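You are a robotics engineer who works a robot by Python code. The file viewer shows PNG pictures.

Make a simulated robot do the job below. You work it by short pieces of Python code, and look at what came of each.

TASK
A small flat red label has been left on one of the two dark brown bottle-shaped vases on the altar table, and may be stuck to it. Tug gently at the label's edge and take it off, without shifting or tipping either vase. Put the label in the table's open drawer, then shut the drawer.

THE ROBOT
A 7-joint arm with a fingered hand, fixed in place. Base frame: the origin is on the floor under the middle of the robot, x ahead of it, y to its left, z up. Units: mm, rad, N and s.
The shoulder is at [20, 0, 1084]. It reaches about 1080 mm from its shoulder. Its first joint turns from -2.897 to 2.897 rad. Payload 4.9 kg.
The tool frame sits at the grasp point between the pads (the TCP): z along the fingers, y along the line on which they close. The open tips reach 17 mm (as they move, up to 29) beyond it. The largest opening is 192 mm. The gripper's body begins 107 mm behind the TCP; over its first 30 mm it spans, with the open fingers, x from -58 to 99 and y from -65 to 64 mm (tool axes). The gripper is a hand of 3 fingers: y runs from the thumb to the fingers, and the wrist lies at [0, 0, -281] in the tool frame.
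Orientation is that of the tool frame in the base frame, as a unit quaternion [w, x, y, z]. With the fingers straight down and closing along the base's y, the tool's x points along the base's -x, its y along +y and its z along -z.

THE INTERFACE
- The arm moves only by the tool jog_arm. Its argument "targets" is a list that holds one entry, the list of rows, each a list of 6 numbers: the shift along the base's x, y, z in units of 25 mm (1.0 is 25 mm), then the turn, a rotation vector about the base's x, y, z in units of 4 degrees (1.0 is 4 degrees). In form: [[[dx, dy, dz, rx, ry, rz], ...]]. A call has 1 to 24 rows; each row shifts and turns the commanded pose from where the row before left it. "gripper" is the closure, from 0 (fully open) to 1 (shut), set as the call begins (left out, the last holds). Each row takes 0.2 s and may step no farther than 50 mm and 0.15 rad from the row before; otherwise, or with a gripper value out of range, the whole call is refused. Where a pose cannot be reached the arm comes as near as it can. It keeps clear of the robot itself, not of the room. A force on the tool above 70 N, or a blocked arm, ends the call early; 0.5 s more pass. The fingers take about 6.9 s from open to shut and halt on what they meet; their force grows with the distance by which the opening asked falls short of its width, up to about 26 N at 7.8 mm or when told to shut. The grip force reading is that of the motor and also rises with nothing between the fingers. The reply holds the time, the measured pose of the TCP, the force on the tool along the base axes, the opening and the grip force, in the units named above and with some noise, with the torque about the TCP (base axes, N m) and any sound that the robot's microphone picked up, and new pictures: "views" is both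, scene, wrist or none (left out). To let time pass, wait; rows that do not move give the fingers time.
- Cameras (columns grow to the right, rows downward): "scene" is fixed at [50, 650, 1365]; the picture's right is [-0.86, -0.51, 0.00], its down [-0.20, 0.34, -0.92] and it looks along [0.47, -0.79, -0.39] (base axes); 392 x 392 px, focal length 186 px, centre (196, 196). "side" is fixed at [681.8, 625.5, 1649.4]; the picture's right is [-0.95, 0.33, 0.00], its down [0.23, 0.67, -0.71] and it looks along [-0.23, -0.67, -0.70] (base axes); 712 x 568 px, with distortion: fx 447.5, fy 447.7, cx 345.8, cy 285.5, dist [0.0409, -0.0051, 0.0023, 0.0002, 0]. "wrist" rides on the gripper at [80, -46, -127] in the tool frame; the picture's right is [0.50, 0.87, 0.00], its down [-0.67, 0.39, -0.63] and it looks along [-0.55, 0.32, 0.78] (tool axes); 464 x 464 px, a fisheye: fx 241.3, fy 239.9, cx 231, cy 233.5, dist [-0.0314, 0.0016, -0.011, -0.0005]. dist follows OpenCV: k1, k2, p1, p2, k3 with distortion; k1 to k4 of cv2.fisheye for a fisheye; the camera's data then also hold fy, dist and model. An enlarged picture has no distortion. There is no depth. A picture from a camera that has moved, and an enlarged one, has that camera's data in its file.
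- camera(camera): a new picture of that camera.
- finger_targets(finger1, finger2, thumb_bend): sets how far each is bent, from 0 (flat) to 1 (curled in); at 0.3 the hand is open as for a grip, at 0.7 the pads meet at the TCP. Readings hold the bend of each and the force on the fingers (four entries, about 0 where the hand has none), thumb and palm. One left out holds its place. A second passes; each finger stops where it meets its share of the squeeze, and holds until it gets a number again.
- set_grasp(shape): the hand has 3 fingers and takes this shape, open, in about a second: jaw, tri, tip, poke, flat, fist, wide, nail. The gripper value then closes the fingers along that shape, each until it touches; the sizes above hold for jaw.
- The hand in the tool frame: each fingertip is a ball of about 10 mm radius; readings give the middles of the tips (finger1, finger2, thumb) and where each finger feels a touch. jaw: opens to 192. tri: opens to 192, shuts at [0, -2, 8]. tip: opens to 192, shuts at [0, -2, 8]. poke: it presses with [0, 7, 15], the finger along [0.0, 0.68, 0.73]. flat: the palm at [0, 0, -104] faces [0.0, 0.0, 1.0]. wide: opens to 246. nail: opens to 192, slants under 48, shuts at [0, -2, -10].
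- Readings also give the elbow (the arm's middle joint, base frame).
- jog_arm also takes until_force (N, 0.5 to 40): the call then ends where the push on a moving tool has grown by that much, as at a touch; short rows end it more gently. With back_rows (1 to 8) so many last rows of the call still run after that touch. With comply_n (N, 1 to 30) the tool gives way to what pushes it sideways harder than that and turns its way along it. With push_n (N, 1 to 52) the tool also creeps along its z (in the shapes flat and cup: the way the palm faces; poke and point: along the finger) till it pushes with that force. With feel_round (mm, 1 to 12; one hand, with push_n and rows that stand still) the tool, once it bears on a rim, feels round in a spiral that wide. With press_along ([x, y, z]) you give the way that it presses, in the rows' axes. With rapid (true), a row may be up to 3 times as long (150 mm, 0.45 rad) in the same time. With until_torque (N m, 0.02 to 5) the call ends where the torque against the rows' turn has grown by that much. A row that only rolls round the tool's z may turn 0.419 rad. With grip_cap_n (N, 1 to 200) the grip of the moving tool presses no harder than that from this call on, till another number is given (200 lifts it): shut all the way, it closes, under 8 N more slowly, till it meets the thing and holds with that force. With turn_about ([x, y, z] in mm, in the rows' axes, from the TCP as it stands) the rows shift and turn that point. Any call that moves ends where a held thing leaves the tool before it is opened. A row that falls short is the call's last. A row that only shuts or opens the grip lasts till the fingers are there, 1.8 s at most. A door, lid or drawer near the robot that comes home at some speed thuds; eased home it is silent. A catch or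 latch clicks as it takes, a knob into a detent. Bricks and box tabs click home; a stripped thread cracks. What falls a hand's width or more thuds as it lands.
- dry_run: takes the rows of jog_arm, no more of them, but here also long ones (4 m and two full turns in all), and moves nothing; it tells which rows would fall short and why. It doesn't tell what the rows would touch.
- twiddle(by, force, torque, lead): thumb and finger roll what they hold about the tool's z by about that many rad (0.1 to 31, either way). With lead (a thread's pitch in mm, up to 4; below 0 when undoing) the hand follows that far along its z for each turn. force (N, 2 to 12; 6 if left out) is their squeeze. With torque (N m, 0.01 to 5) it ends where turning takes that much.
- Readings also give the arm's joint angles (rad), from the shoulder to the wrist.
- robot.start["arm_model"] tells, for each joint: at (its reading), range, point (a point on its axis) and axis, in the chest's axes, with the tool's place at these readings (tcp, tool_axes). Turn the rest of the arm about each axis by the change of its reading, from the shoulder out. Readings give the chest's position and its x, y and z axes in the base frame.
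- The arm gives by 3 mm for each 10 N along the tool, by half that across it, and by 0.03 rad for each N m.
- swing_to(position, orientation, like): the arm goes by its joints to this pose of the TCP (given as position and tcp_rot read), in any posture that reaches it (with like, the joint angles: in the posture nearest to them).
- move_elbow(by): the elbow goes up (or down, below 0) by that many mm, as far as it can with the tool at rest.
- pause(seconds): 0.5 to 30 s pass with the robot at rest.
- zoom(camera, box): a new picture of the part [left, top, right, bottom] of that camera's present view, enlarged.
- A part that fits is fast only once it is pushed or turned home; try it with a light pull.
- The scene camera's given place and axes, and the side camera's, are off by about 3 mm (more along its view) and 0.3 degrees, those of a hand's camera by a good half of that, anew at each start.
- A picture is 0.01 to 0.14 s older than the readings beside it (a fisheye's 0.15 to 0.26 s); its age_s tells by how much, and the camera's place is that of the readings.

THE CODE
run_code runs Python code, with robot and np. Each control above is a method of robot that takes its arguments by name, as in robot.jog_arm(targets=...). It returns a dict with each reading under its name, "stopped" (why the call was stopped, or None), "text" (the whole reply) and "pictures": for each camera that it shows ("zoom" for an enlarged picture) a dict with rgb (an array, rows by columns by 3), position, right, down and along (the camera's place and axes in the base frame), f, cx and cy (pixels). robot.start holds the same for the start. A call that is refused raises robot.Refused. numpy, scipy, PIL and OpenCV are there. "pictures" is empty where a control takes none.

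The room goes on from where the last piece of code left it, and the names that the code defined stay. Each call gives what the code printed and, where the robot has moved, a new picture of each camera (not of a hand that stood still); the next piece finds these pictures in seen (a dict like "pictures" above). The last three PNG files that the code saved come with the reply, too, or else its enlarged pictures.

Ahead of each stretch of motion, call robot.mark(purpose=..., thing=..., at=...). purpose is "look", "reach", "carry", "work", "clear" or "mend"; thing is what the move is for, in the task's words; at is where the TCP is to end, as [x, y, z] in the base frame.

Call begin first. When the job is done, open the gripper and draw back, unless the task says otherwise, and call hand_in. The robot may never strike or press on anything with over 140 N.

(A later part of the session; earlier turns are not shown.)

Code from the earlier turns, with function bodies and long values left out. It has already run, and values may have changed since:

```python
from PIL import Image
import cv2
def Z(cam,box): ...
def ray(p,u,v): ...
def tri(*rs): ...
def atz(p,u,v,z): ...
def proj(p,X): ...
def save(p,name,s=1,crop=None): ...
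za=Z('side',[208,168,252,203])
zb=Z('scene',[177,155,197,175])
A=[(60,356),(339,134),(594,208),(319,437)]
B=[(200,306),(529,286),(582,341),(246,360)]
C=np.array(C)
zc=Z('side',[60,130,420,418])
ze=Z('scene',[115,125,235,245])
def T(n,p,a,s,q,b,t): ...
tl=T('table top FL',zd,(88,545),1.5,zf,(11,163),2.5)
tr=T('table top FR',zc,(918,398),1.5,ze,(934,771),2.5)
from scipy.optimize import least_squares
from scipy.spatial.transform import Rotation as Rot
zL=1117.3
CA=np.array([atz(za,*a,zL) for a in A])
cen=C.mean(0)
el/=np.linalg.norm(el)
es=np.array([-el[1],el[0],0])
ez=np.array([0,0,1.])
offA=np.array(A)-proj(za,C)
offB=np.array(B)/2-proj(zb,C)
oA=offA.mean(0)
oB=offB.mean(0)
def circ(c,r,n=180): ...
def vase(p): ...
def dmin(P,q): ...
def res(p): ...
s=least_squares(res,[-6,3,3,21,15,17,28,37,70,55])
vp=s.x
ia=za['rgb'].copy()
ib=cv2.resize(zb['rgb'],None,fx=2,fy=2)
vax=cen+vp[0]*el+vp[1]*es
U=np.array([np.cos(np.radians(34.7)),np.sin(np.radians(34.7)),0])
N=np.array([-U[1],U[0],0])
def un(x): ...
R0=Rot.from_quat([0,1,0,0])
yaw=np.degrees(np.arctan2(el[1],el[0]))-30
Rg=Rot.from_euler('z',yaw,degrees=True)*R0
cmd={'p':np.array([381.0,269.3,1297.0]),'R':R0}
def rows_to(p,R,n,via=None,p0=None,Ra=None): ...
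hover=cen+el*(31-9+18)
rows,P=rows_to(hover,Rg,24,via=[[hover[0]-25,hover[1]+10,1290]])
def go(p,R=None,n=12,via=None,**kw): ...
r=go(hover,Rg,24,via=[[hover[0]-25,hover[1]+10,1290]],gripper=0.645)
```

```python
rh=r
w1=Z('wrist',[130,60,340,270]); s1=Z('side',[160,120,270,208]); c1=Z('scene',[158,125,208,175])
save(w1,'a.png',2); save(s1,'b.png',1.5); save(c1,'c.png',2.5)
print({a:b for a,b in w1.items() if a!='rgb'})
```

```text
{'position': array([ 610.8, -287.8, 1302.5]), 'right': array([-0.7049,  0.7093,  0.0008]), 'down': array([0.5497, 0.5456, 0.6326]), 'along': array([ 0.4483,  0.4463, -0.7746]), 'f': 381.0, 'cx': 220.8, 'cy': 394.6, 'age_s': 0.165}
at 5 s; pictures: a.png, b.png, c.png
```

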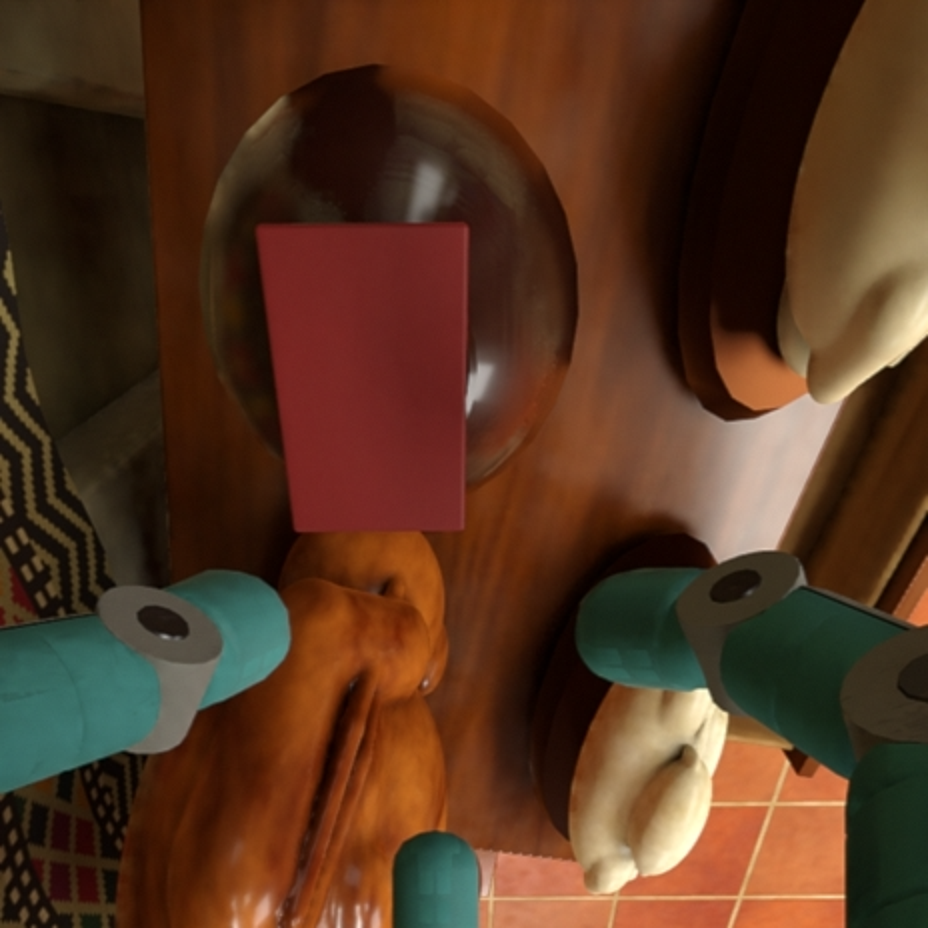

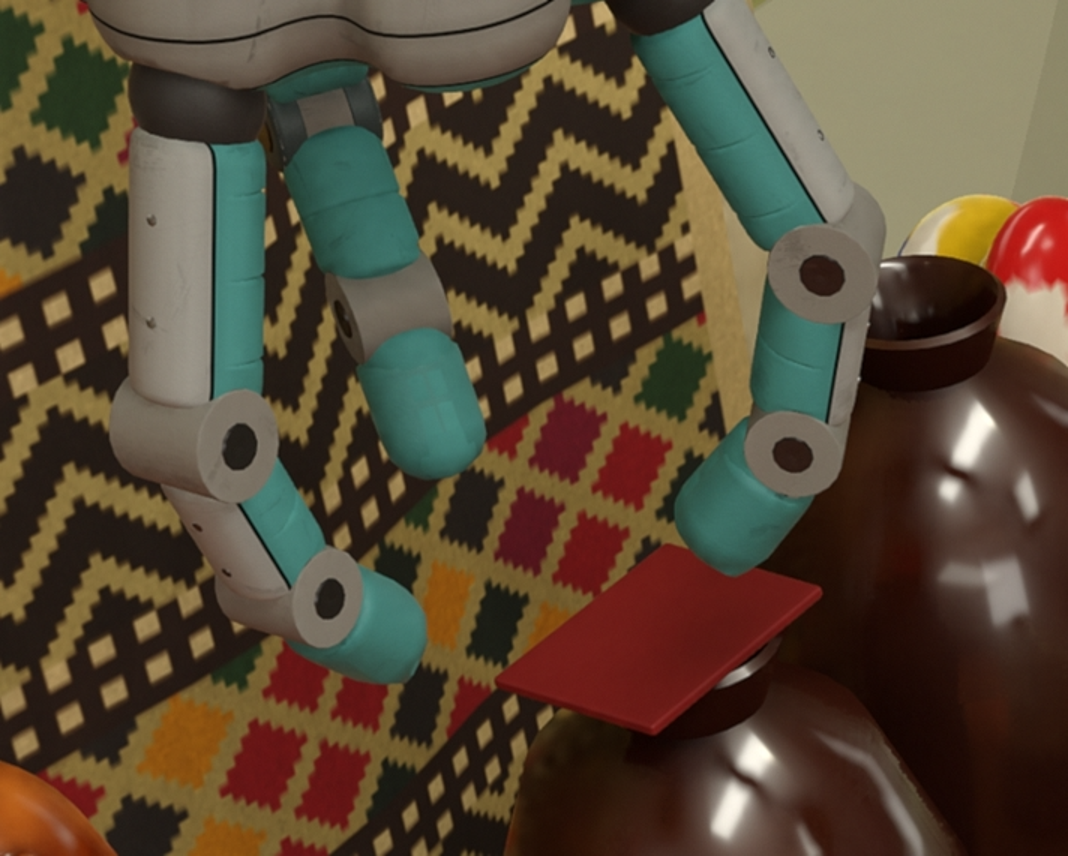

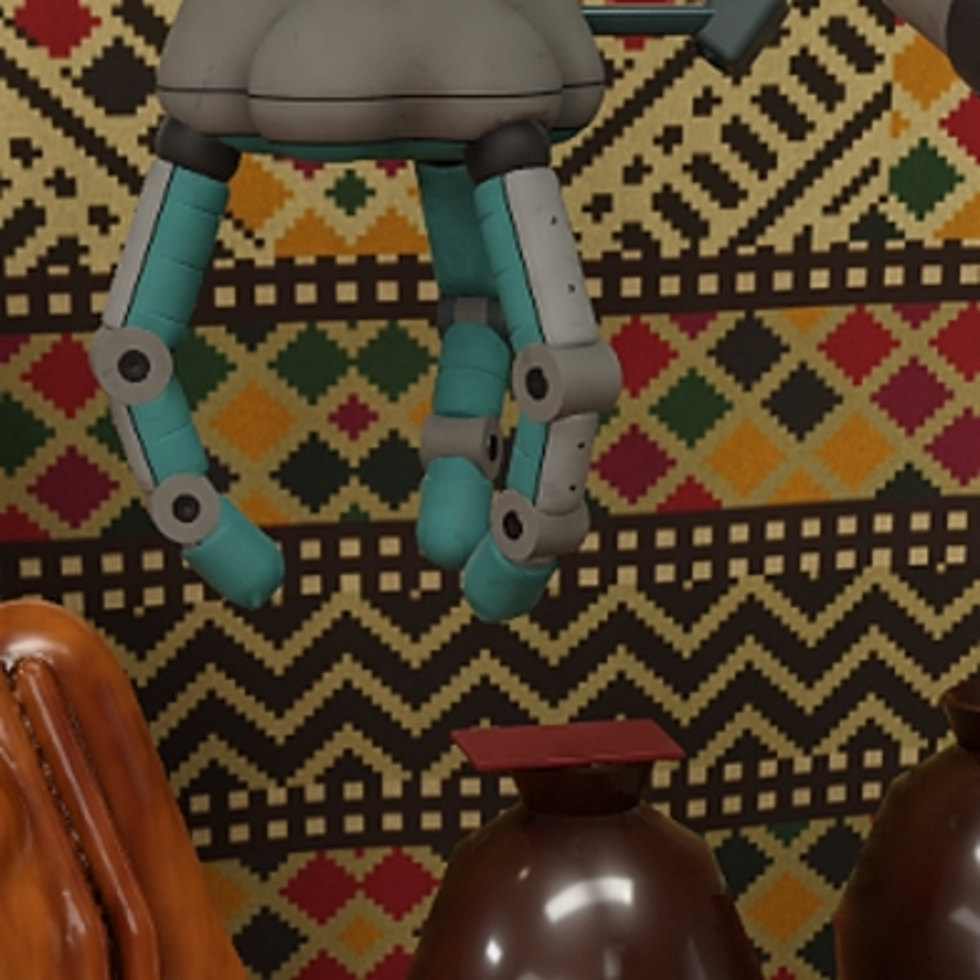

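```python
def Rof(r): q=r['tcp_rot']; return Rot.from_quat([q[1],q[2],q[3],q[0]])
rs=[robot.camera(camera='wrist') for i in range(8)]
print([k for k in rs[0]])
try:
    pm=np.mean([x['position'] for x in rs],0); tm=np.mean([x['fingertips'] for x in rs],0)
    print(pm,np.std([x['position'] for x in rs],0),tm, rs[-1]['time'])
except Exception as e:
    print(e); pm=np.array(rh['position']); tm=np.array(rh['fingertips'])
print(np.array([x['pictures']['wrist']['position'] for x in rs]))
tips=pm+Rg.apply(tm)
def over(p,name,s,pts,rad=10,extra=None):
    im=cv2.resize(p['rgb'],None,fx=s,fy=s,interpolation=cv2.INTER_CUBIC)
    for t in pts:
        d=t-p['position']; d/=np.linalg.norm(d); a=np.cross(d,[0.1,0.2,1]); a/=np.linalg.norm(a); b=np.cross(d,a)
        th=np.linspace(0,2*np.pi,60)[:,None]
        cv2.polylines(im,[(proj(p,t+rad*(np.cos(th)*a+np.sin(th)*b))*s).round().astype(np.int32)],True,(255,255,0),1)
        cv2.circle(im,tuple(int(v) for v in (proj(p,t)[0]*s).round()),2,(255,255,0),-1)
    if extra is not None: cv2.polylines(im,[(proj(p,extra)*s).round().astype(np.int32)],True,(0,255,0),1)
    Image.fromarray(im).save(name)
over(w1,'a.png',2,tips,extra=C); over(s1,'b.png',1.5,tips,extra=C); over(c1,'c.png',2.5,tips,extra=C)
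W=[(293,531),(256,224),(469,223),(465,530)]
for a,b,w in zip(A,B,W):
    print(tri(ray(za,*a),ray(w1,w[0]/2,w[1]/2)),tri(ray(zb,b[0]/2,b[1]/2),ray(w1,w[0]/2,w[1]/2)))
```

```text
['stopped', 'text', 'taken', 'pictures']
'position'
[[ 610.8 -287.8 1302.5]
 [ 610.8 -287.8 1302.5]
 [ 610.8 -287.8 1302.5]
 [ 610.8 -287.8 1302.5]
 [ 610.8 -287.8 1302.5]
 [ 610.8 -287.8 1302.5]
 [ 610.8 -287.8 1302.5]
 [ 610.8 -287.8 1302.5]]
(array([ 686.5, -263.5, 1110. ]), [2.0, 2.0]) (array([ 694.4, -260.9, 1108.2]), [5.4, 5.4])
(array([ 641.6, -307.7, 1110.3]), [2.0, 2.0]) (array([ 648.4, -305.2, 1110.3]), [5.6, 5.6])
(array([ 610.7, -277.3, 1109.2]), [2.3, 2.3]) (array([ 617.7, -274.7, 1109.9]), [5.5, 5.5])
(array([ 655.7, -232.5, 1109.2]), [1.9, 1.9]) (array([ 662.4, -229.5, 1108.6]), [5.2, 5.2])
at 5 s; pictures: a.png, b.png, c.png
```

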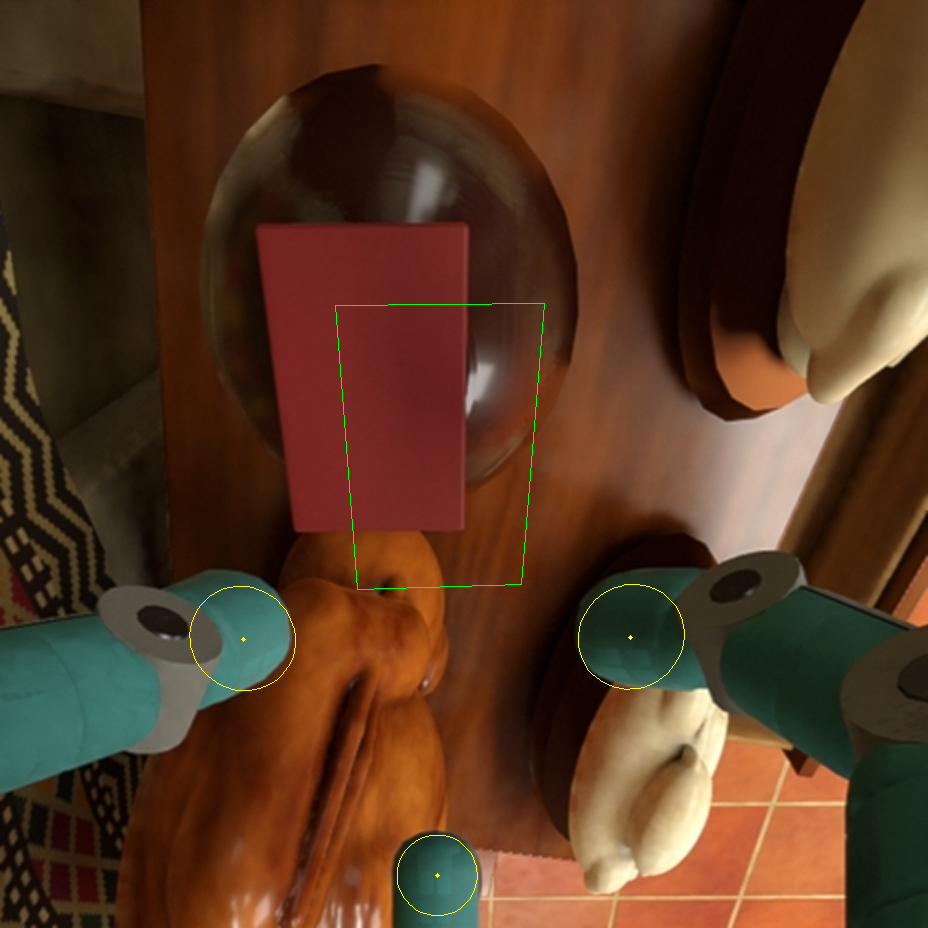

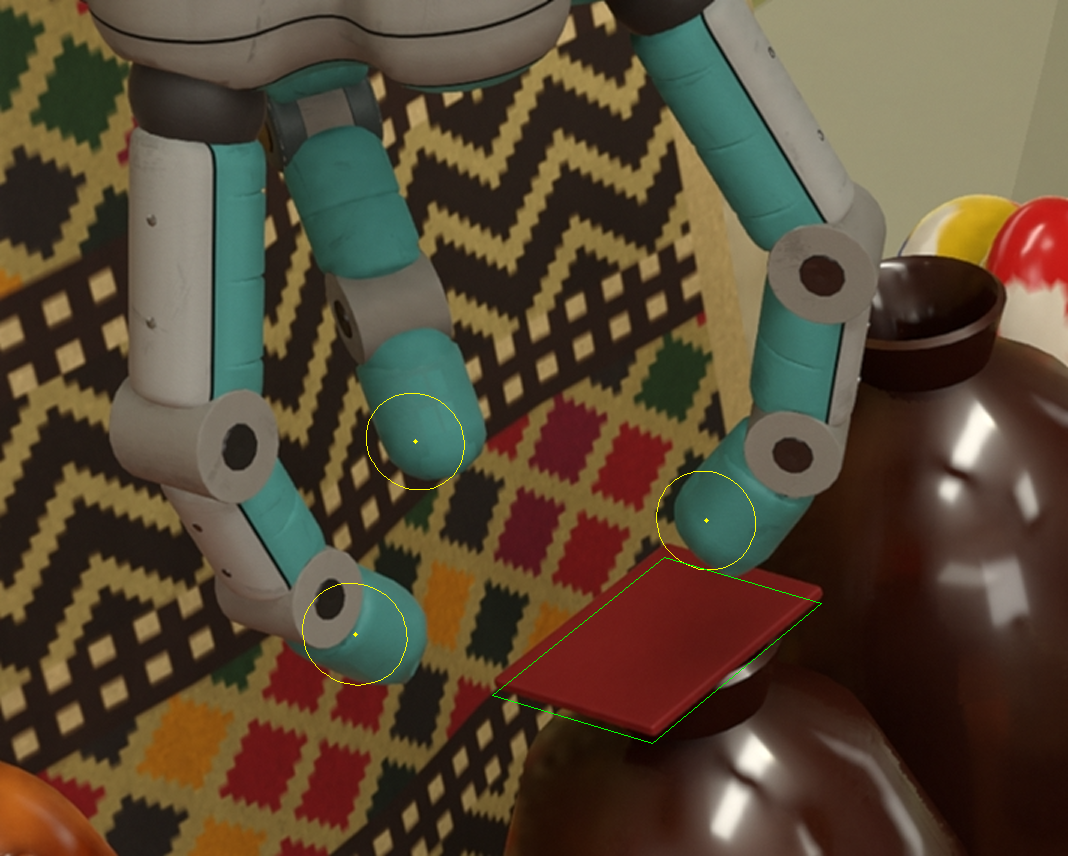

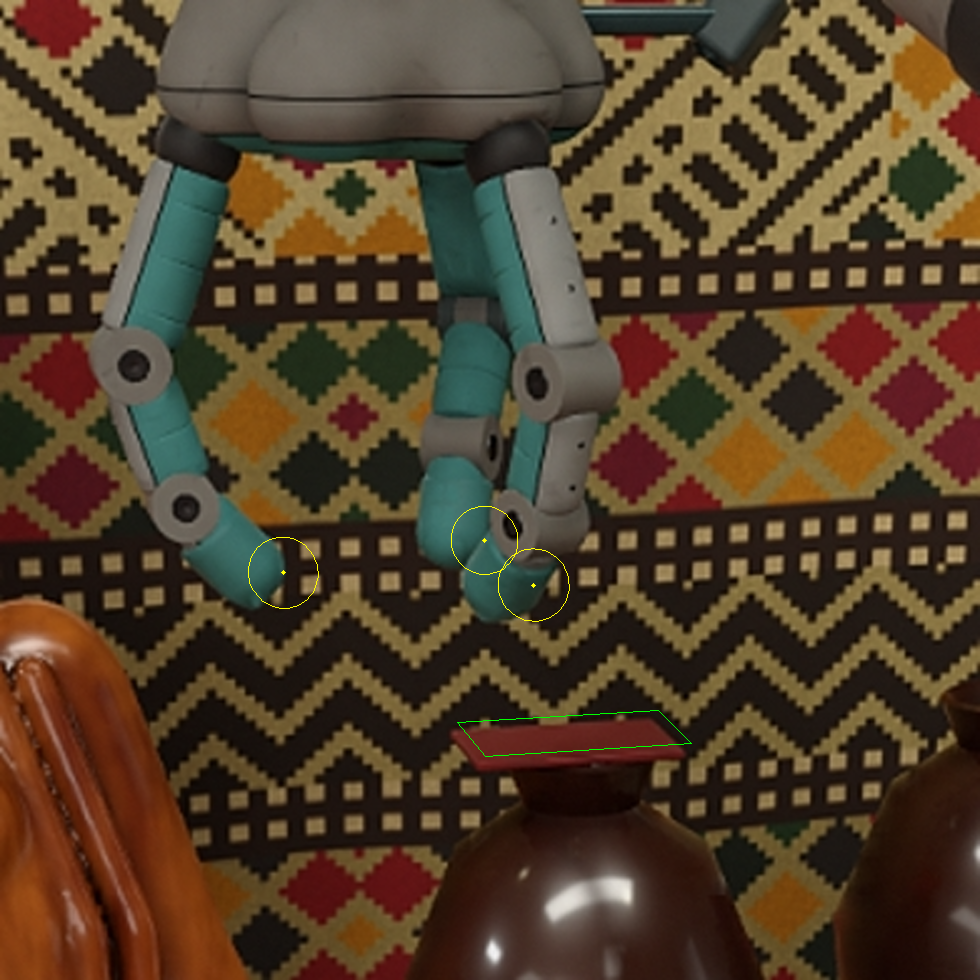

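```python
def shift(p,du,dv,fref):
    q=dict(p); q['cx']=p['cx']+du*p['f']/fref; q['cy']=p['cy']+dv*p['f']/fref; return q
fS=s1['f']*1.5; fC=c1['f']*2.5; fW=w1['f']*2
cS=lambda p:shift(p,19,-6,fS); cC=lambda p:shift(p,-34,-4,fC); cW=lambda p:shift(p,-3,-5,fW)
C2=[]
for a,b,w in zip(A,B,W):
    ra,rb,rw=ray(cS(za),*a),ray(cC(zb),b[0]/2,b[1]/2),ray(cW(w1),w[0]/2,w[1]/2)
    x,e=tri(ra,rb,rw); C2.append(x); print(x,e,'|',tri(ra,rb)[0],tri(ra,rw)[0],tri(rb,rw)[0])
C2=np.array(C2)
for i in range(4): d=C2[(i+1)%4]-C2[i]; print(np.linalg.norm(d),np.degrees(np.arctan2(d[1],d[0])))
# check with the joint caps of finger1, seen by all three
for a,b,w in [((792,455),(513,524),(736,586))]:
    print(tri(ray(cS(s1),a[0]/1.5,a[1]/1.5),ray(cC(c1),b[0]/2.5,b[1]/2.5)))
for a,b in [((822,275),(537,383)),((240,446),(133,366)),((329,599),(186,509)),((792,455),(513,524))]:
    x,e=tri(ray(cS(s1),a[0]/1.5,a[1]/1.5),ray(cC(c1),b[0]/2.5,b[1]/2.5)); t=Rg.inv().apply(x-pm); print(t.round(1),np.hypot(t[0],t[1]).round(1),e)
s2=Z('side',[185,150,250,202]); c2=Z('scene',[164,145,194,175])
over(cS(s2),'a.png',1.5,tips,extra=C2); over(cC(c2),'b.png',2.5,tips,extra=C2); over(cW(w1),'c.png',2,tips,extra=C2)
```

```text
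[ 689.1 -262.4 1109.3] [0.2, 0.2, 0.2] | [ 689.  -262.4 1109.3] [ 689.2 -262.4 1109.2] [ 689.1 -262.5 1109.4]
[ 644.  -307.3 1109.5] [0.2, 0.2, 0.1] | [ 644.1 -307.5 1109.5] [ 644.1 -307.3 1109.4] [ 643.9 -307.2 1109.7]
[ 613.1 -276.4 1109. ] [0.2, 0.1, 0.1] | [ 613.  -276.  1109.2] [ 613.1 -276.4 1108.9] [ 613.2 -276.4 1109.1]
[ 657.9 -231.3 1109.1] [0.4, 0.5, 0.2] | [ 658.  -232.  1108.8] [ 658.1 -231.1 1108.9] [ 657.7 -231.4 1109.4]
63.64008170956418 -135.12732374488738
43.702059448039755 134.99999999999994
63.56933222867763 45.191197664634785
44.05326321624768 -44.90803253562378
(array([ 620.3, -197. , 1188. ]), [0.2, 0.2])
[ 59.4  46.3 -50.9] 75.3 [0.1, 0.1]
[-58.7  47.1 -51.2] 75.2 [0.2, 0.2]
[-48.6  39.4 -11.1] 62.6 [0.0, 0.0]
[ 49.1  39.4 -11.5] 62.9 [0.2, 0.2]
at 5 s; pictures: a.png, b.png, c.png
```

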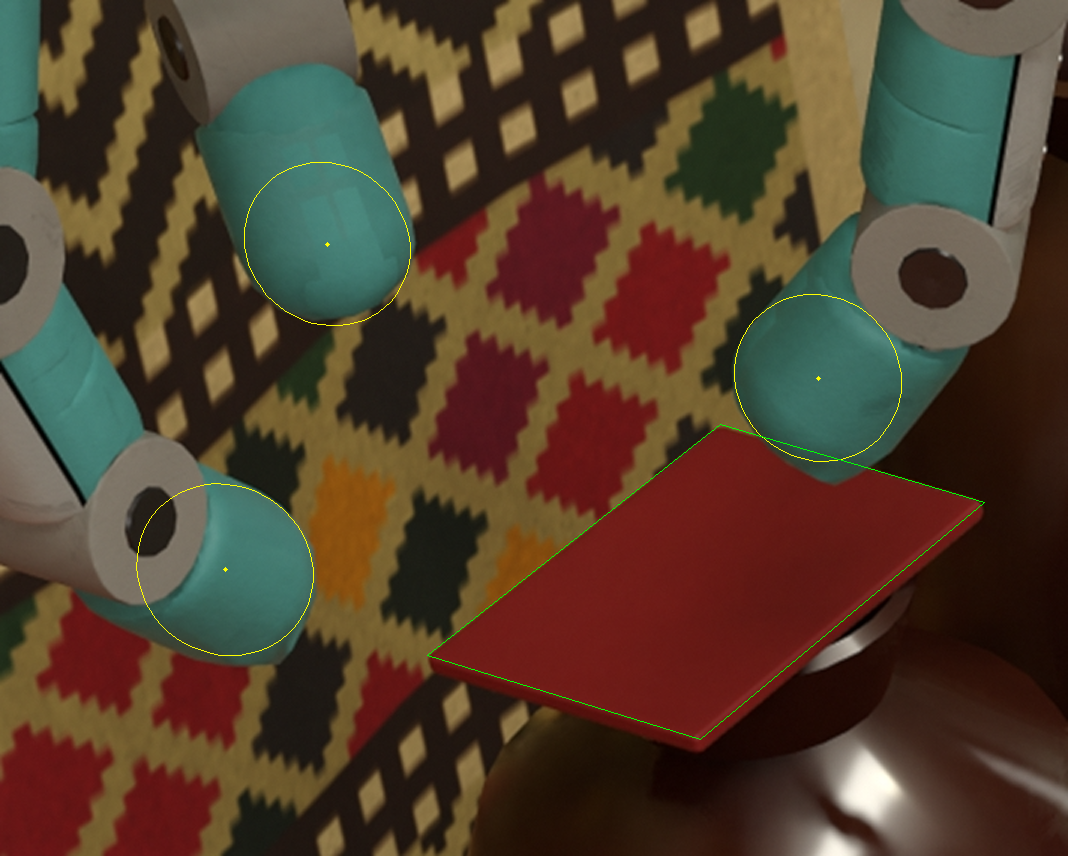

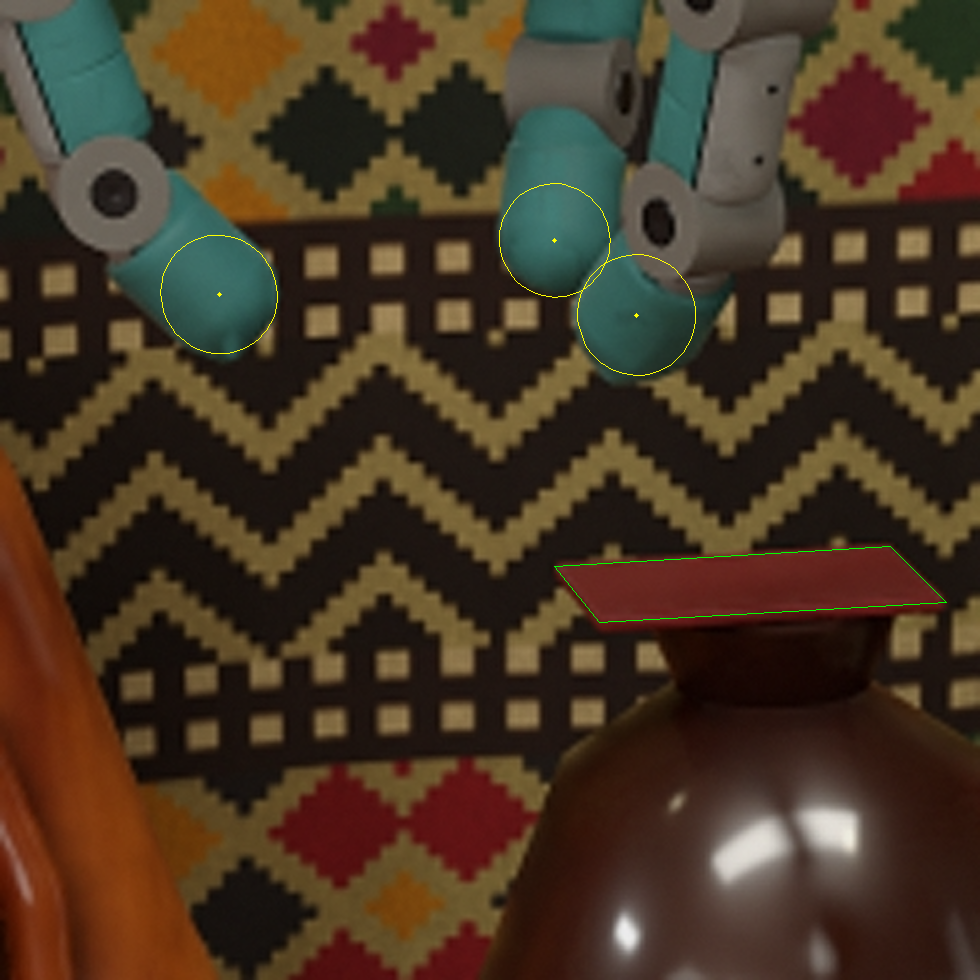

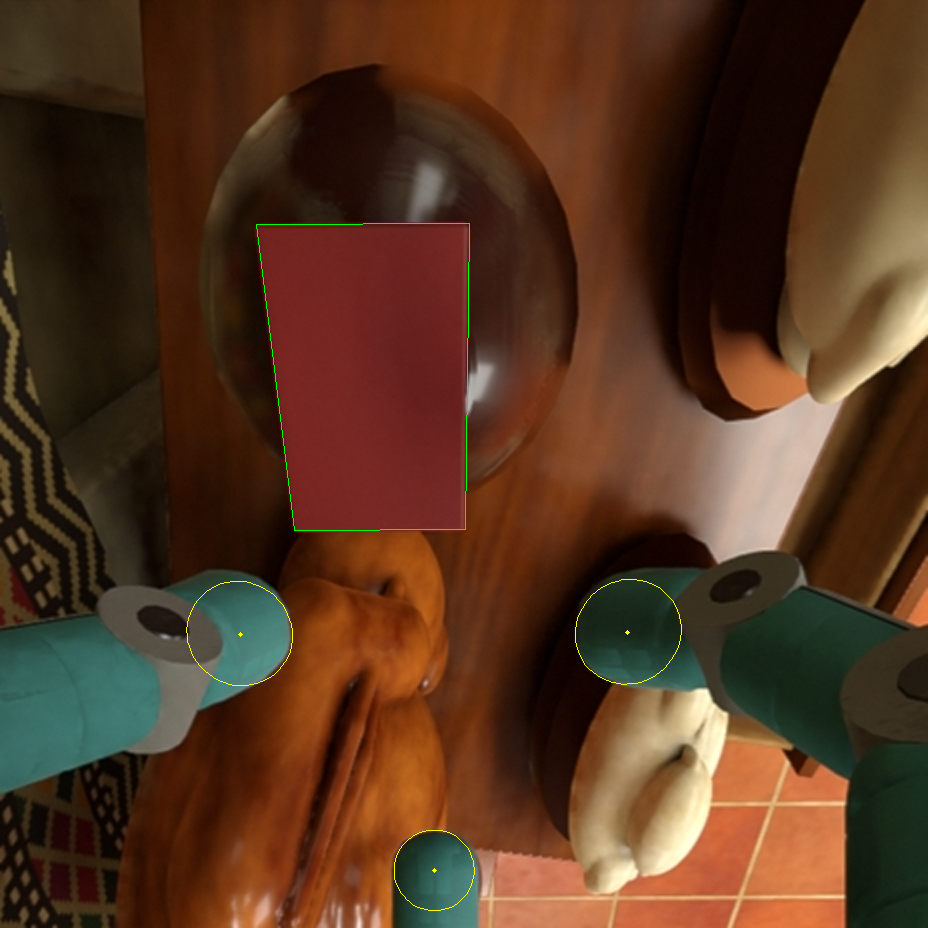

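```python
cen2=C2.mean(0); el=np.array([1,1,0])/np.sqrt(2); es=np.array([-1,1,0])/np.sqrt(2)
gp=cen2+el*(31.8-11+18.45); gp[2]=1108.0+8
tgt=cmd['p']+(gp-pm)
Rg2=Rot.from_euler('z',0.2,degrees=True)*Rg
robot.mark(purpose='reach',thing='red label',at=gp.round(1).tolist())
r=go(tgt,Rg2,12,via=[tgt+[0,0,45],tgt+[0,0,30]],until_force=4)
w2=Z('wrist',[150,110,310,270]); s2=Z('side',[190,160,270,224]); c2=Z('scene',[170,148,200,178])
pm2=np.array(r['position']); tips2=pm2+Rof(r).apply(r['fingertips']); print(gp,tips2)
over(cW(w2),'a.png',2,tips2,extra=C2); over(cS(s2),'b.png',1.5,tips2,extra=C2); over(cC(c2),'c.png',2.5,tips2,extra=C2)
```

```text
time: 8.6
position: [677.5, -240.9, 1115.9]
tcp_rot: [0.0, -0.129, 0.992, 0.001]
ft_force: [-0.6, 0.4, 0.4]
wrist_torque: [0.0, 0.0, 0.0]
gripper_width: 67.5
gripper_force: 0.1
shape: jaw
bend: [0.56, 0.56, 0.56]
finger forces: [0.0, 0.1, 0.0, 0.0, 0.1, 0.0]
fingertips: [[38.4, 21.4, 7.7], [-37.9, 22.1, 8.1], [-0.2, -43.5, 8.1]]
joint angles: [0.253, 0.78, -0.003, 0.689, 0.0, 1.677, -2.082]
elbow: [293.4, -70.3, 1313.1]
joints allow a turn about the tool's z of: [5.061, -0.873]
chest position: [1.3, 0.1, 1084.4]
chest axes: [[1.0, 0.0002, -0.0001], [-0.0002, 1.0, 0.0], [0.0001, 0.0, 1.0]]
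[ 678.77894116 -241.59605884 1116.        ] [[ 634.90197561 -230.01751783 1108.23254282]
 [ 708.48521864 -209.82586734 1107.85360296]
 [ 688.81662147 -282.88595731 1107.71382464]]
at 9 s; pictures: scene, wrist, side, a.png, b.png, c.png
```

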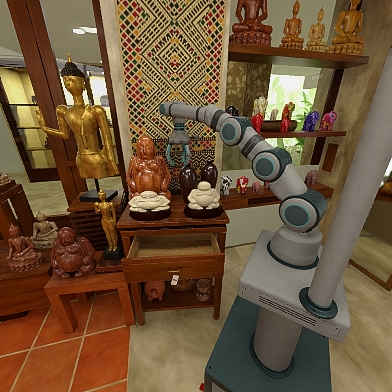

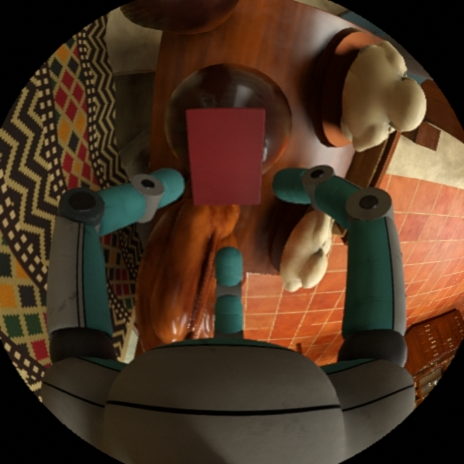

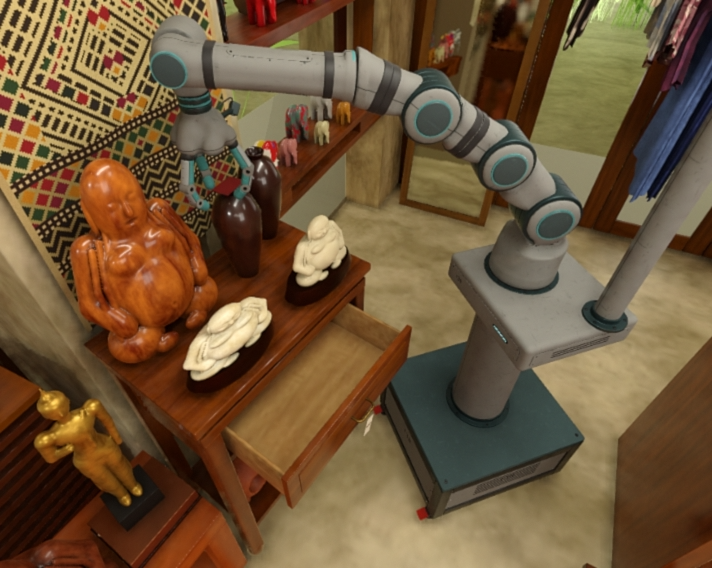

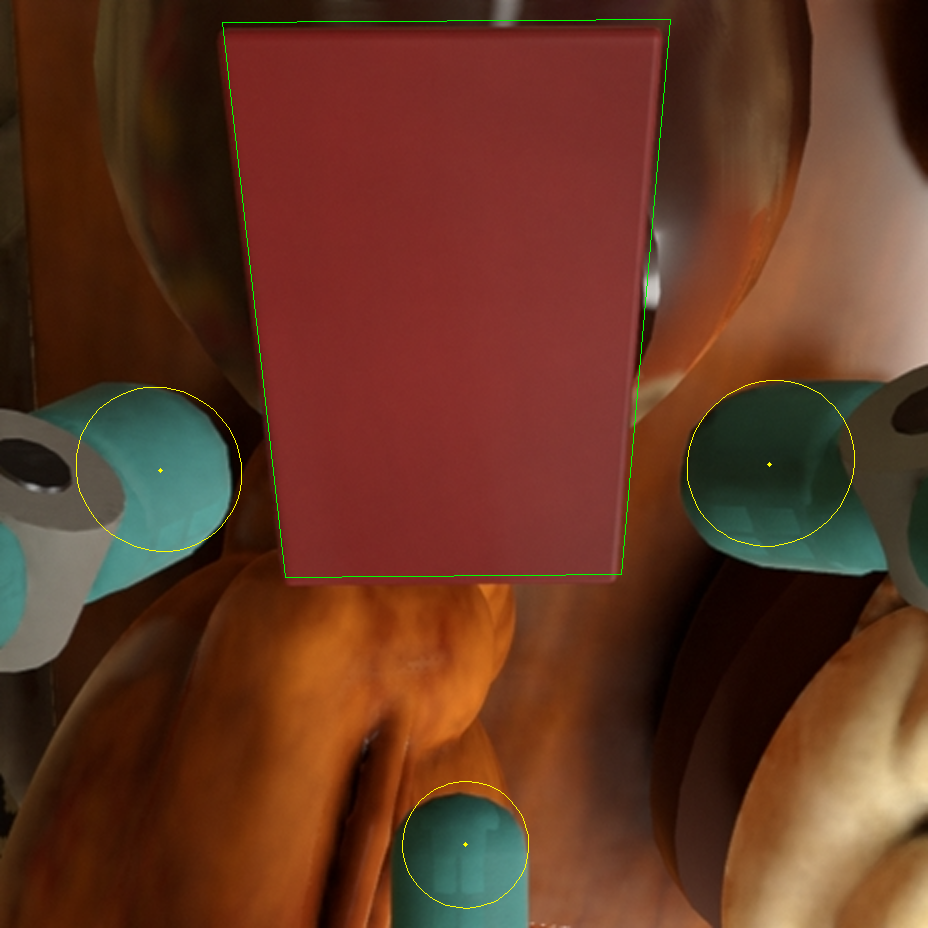

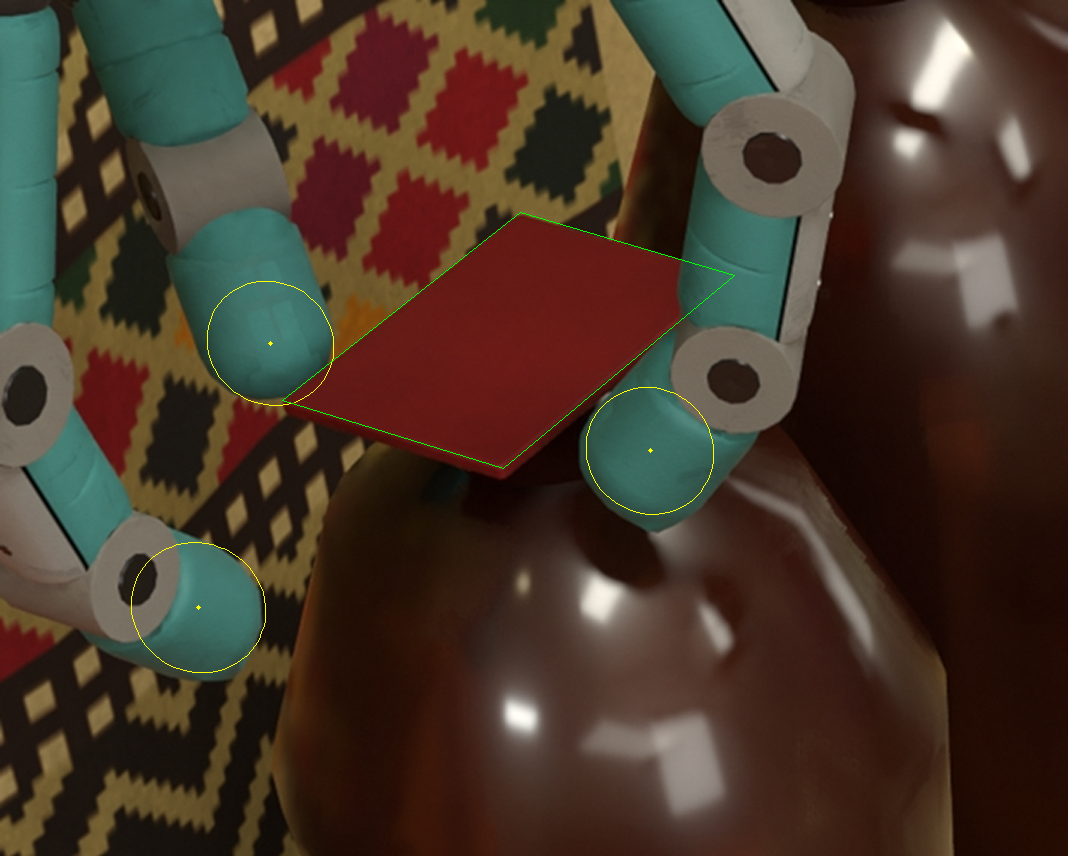

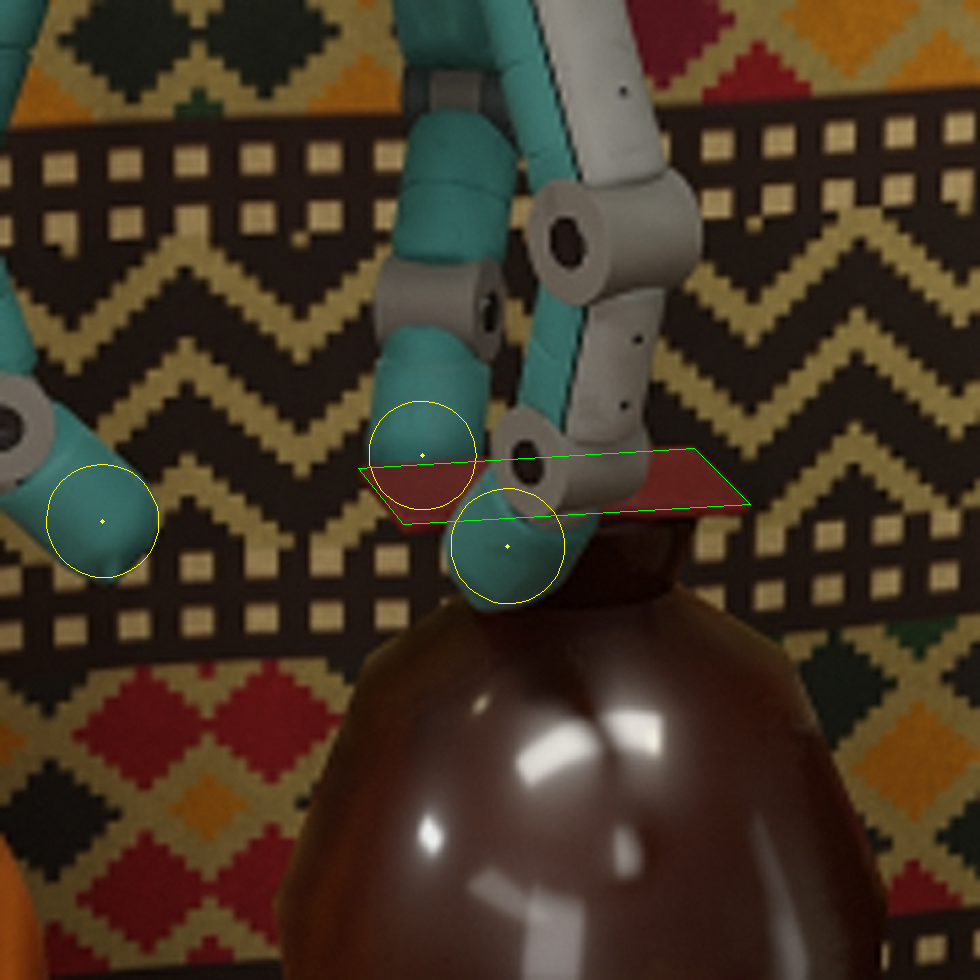

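```python
def look(r):
    w=Z('wrist',[150,100,310,260]); s=Z('side',[190,150,280,222]); c=Z('scene',[168,144,202,178])
    save(w,'a.png',2); save(s,'b.png',1.5); save(c,'c.png',2.5); return w,s,c
r=go(cmd['p']-0.8*es,None,8,via=[cmd['p']-0.8*es]*3,gripper=0.77,grip_cap_n=5)
w3,s3,c3=look(r)
```

```text
time: 11.0
position: [678.8, -241.9, 1117.0]
tcp_rot: [-0.001, -0.128, 0.992, 0.001]
ft_force: [-0.2, 0.0, 0.2]
mean force: [0.05, 0.1, -0.32]
wrist_torque: [-0.02, 0.0, -0.01]
gripper_width: 49.1
gripper_force: 4.9
shape: jaw
bend: [0.6, 0.64, 0.59]
finger forces: [5.3, 0.1, 0.1, 0.0, 5.3, 0.0]
fingertips: [[28.7, 18.0, 7.0], [-23.0, 13.1, 5.8], [0.6, -33.8, 7.6]]
touch: [[25.2, 11.0, 6.2], -, [3.4, -27.5, 7.7]]
joint angles: [0.255, 0.787, -0.007, 0.681, 0.0, 1.681, -2.084]
elbow: [291.1, -72.5, 1312.6]
joints allow a turn about the tool's z of: [5.061, -0.873]
chest position: [1.3, 0.1, 1084.4]
chest axes: [[1.0, 0.0002, -0.0001], [-0.0002, 1.0, 0.0], [0.0001, 0.0, 1.0]]
at 11 s; pictures: scene, wrist, side, a.png, b.png, c.png
```

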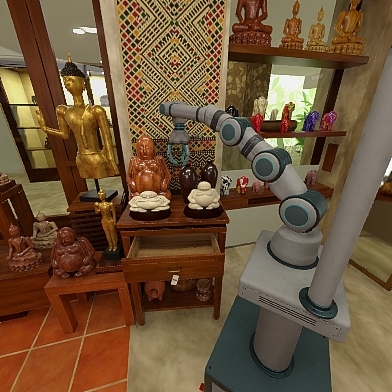

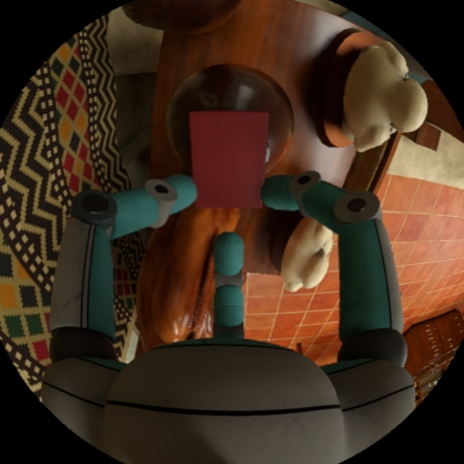

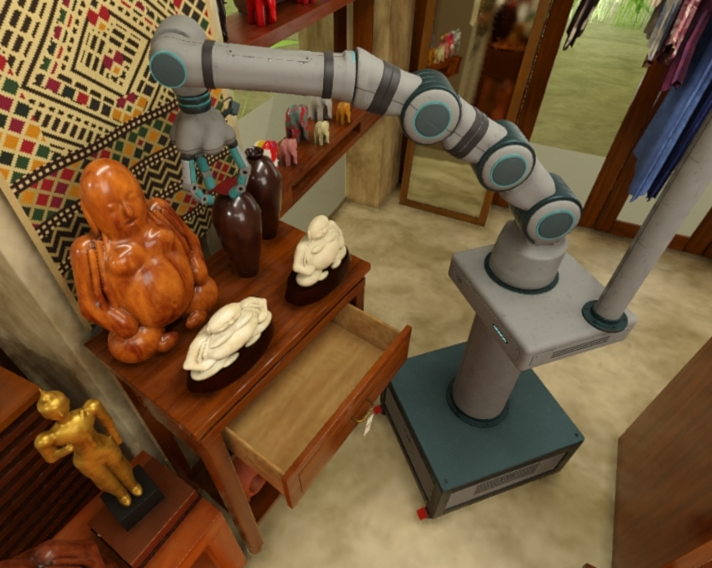

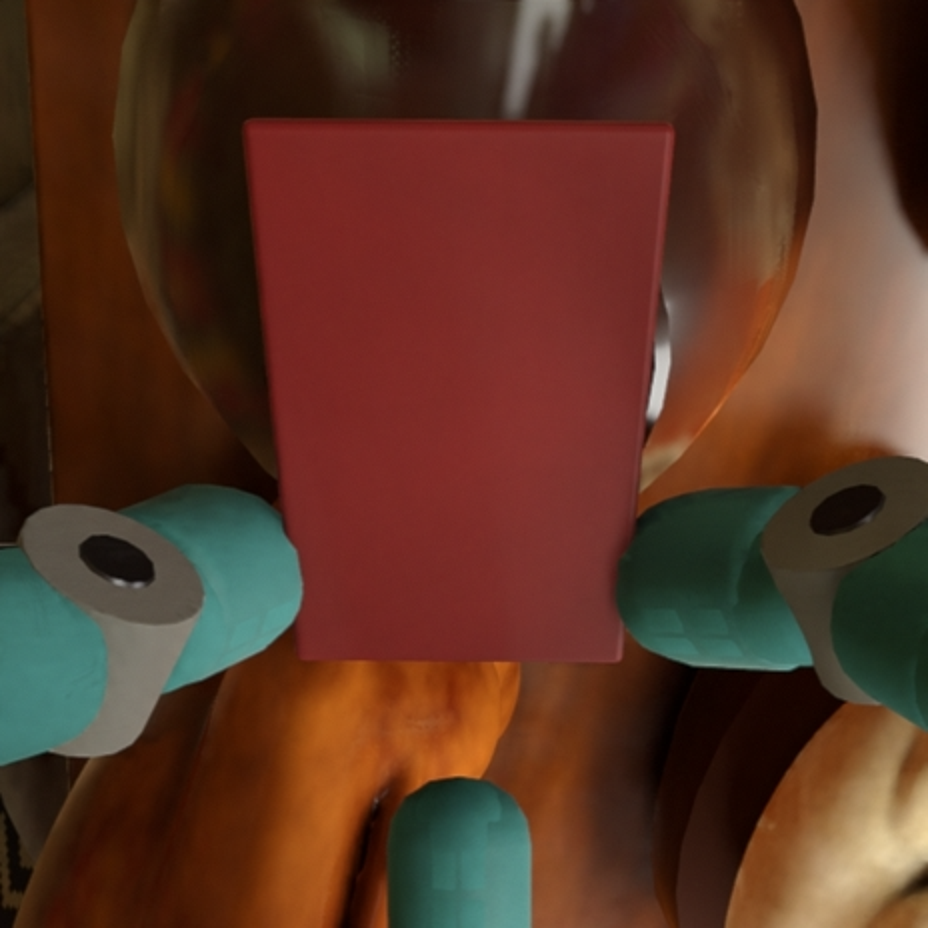

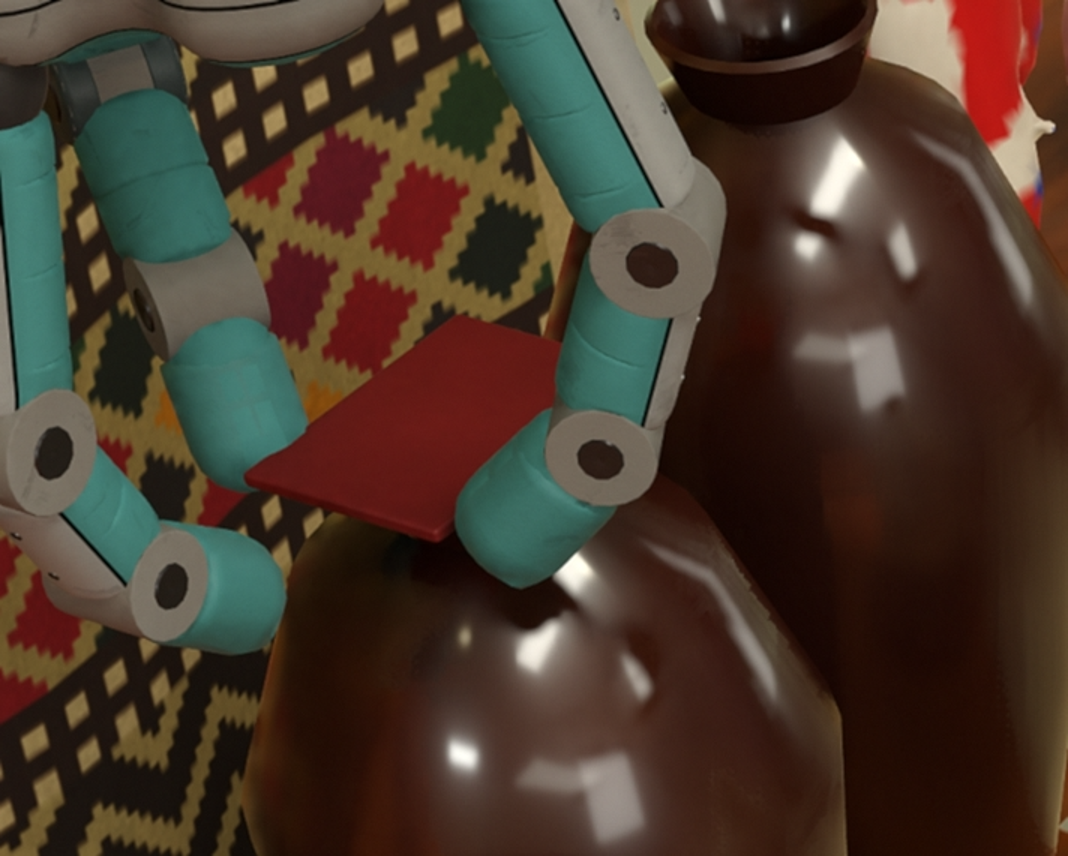

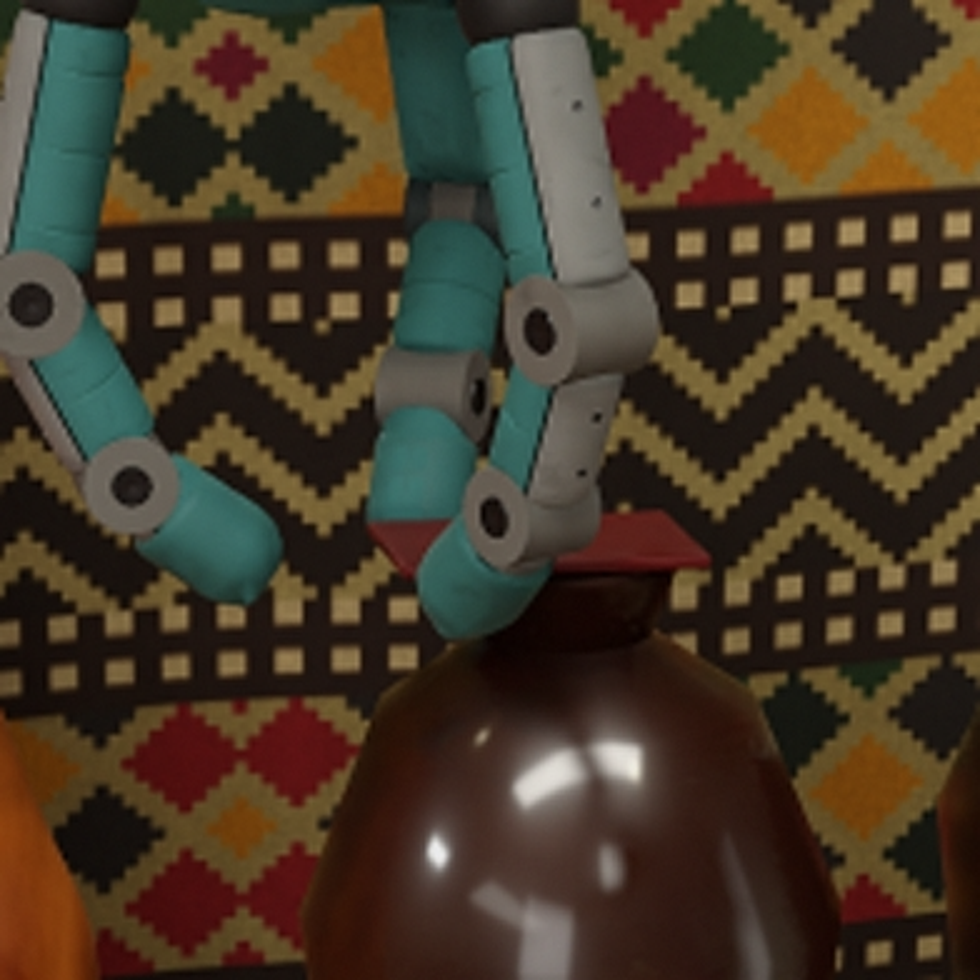

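```python
t=cmd['p']+[0,0,10]
robot.mark(purpose='work',thing='red label',at=t.round(1).tolist())
r=go(t,None,7,until_force=3)
w4,s4,c4=look(r)
```

```text
time: 12.8
position: [678.8, -242.2, 1125.3]
tcp_rot: [-0.001, -0.128, 0.992, 0.001]
ft_force: [0.1, 0.4, -0.1]
wrist_torque: [0.03, -0.04, 0.02]
gripper_width: 49.1
gripper_force: 4.7
shape: jaw
bend: [0.6, 0.64, 0.59]
finger forces: [5.3, 0.0, 0.0, 0.0, 5.3, 0.0]
fingertips: [[28.7, 18.0, 7.0], [-23.0, 13.1, 5.8], [0.6, -33.8, 7.6]]
touch: [[25.8, 10.9, 6.7], -, [3.8, -26.3, 6.7]]
joint angles: [0.255, 0.813, -0.028, 0.641, 0.0, 1.714, -2.084]
elbow: [295.8, -72.3, 1310.6]
joints allow a turn about the tool's z of: [5.061, -0.873]
chest position: [1.3, 0.1, 1084.4]
chest axes: [[1.0, 0.0002, -0.0001], [-0.0002, 1.0, 0.0], [0.0001, 0.0, 1.0]]
at 13 s; pictures: scene, wrist, side, a.png, b.png, c.png
```

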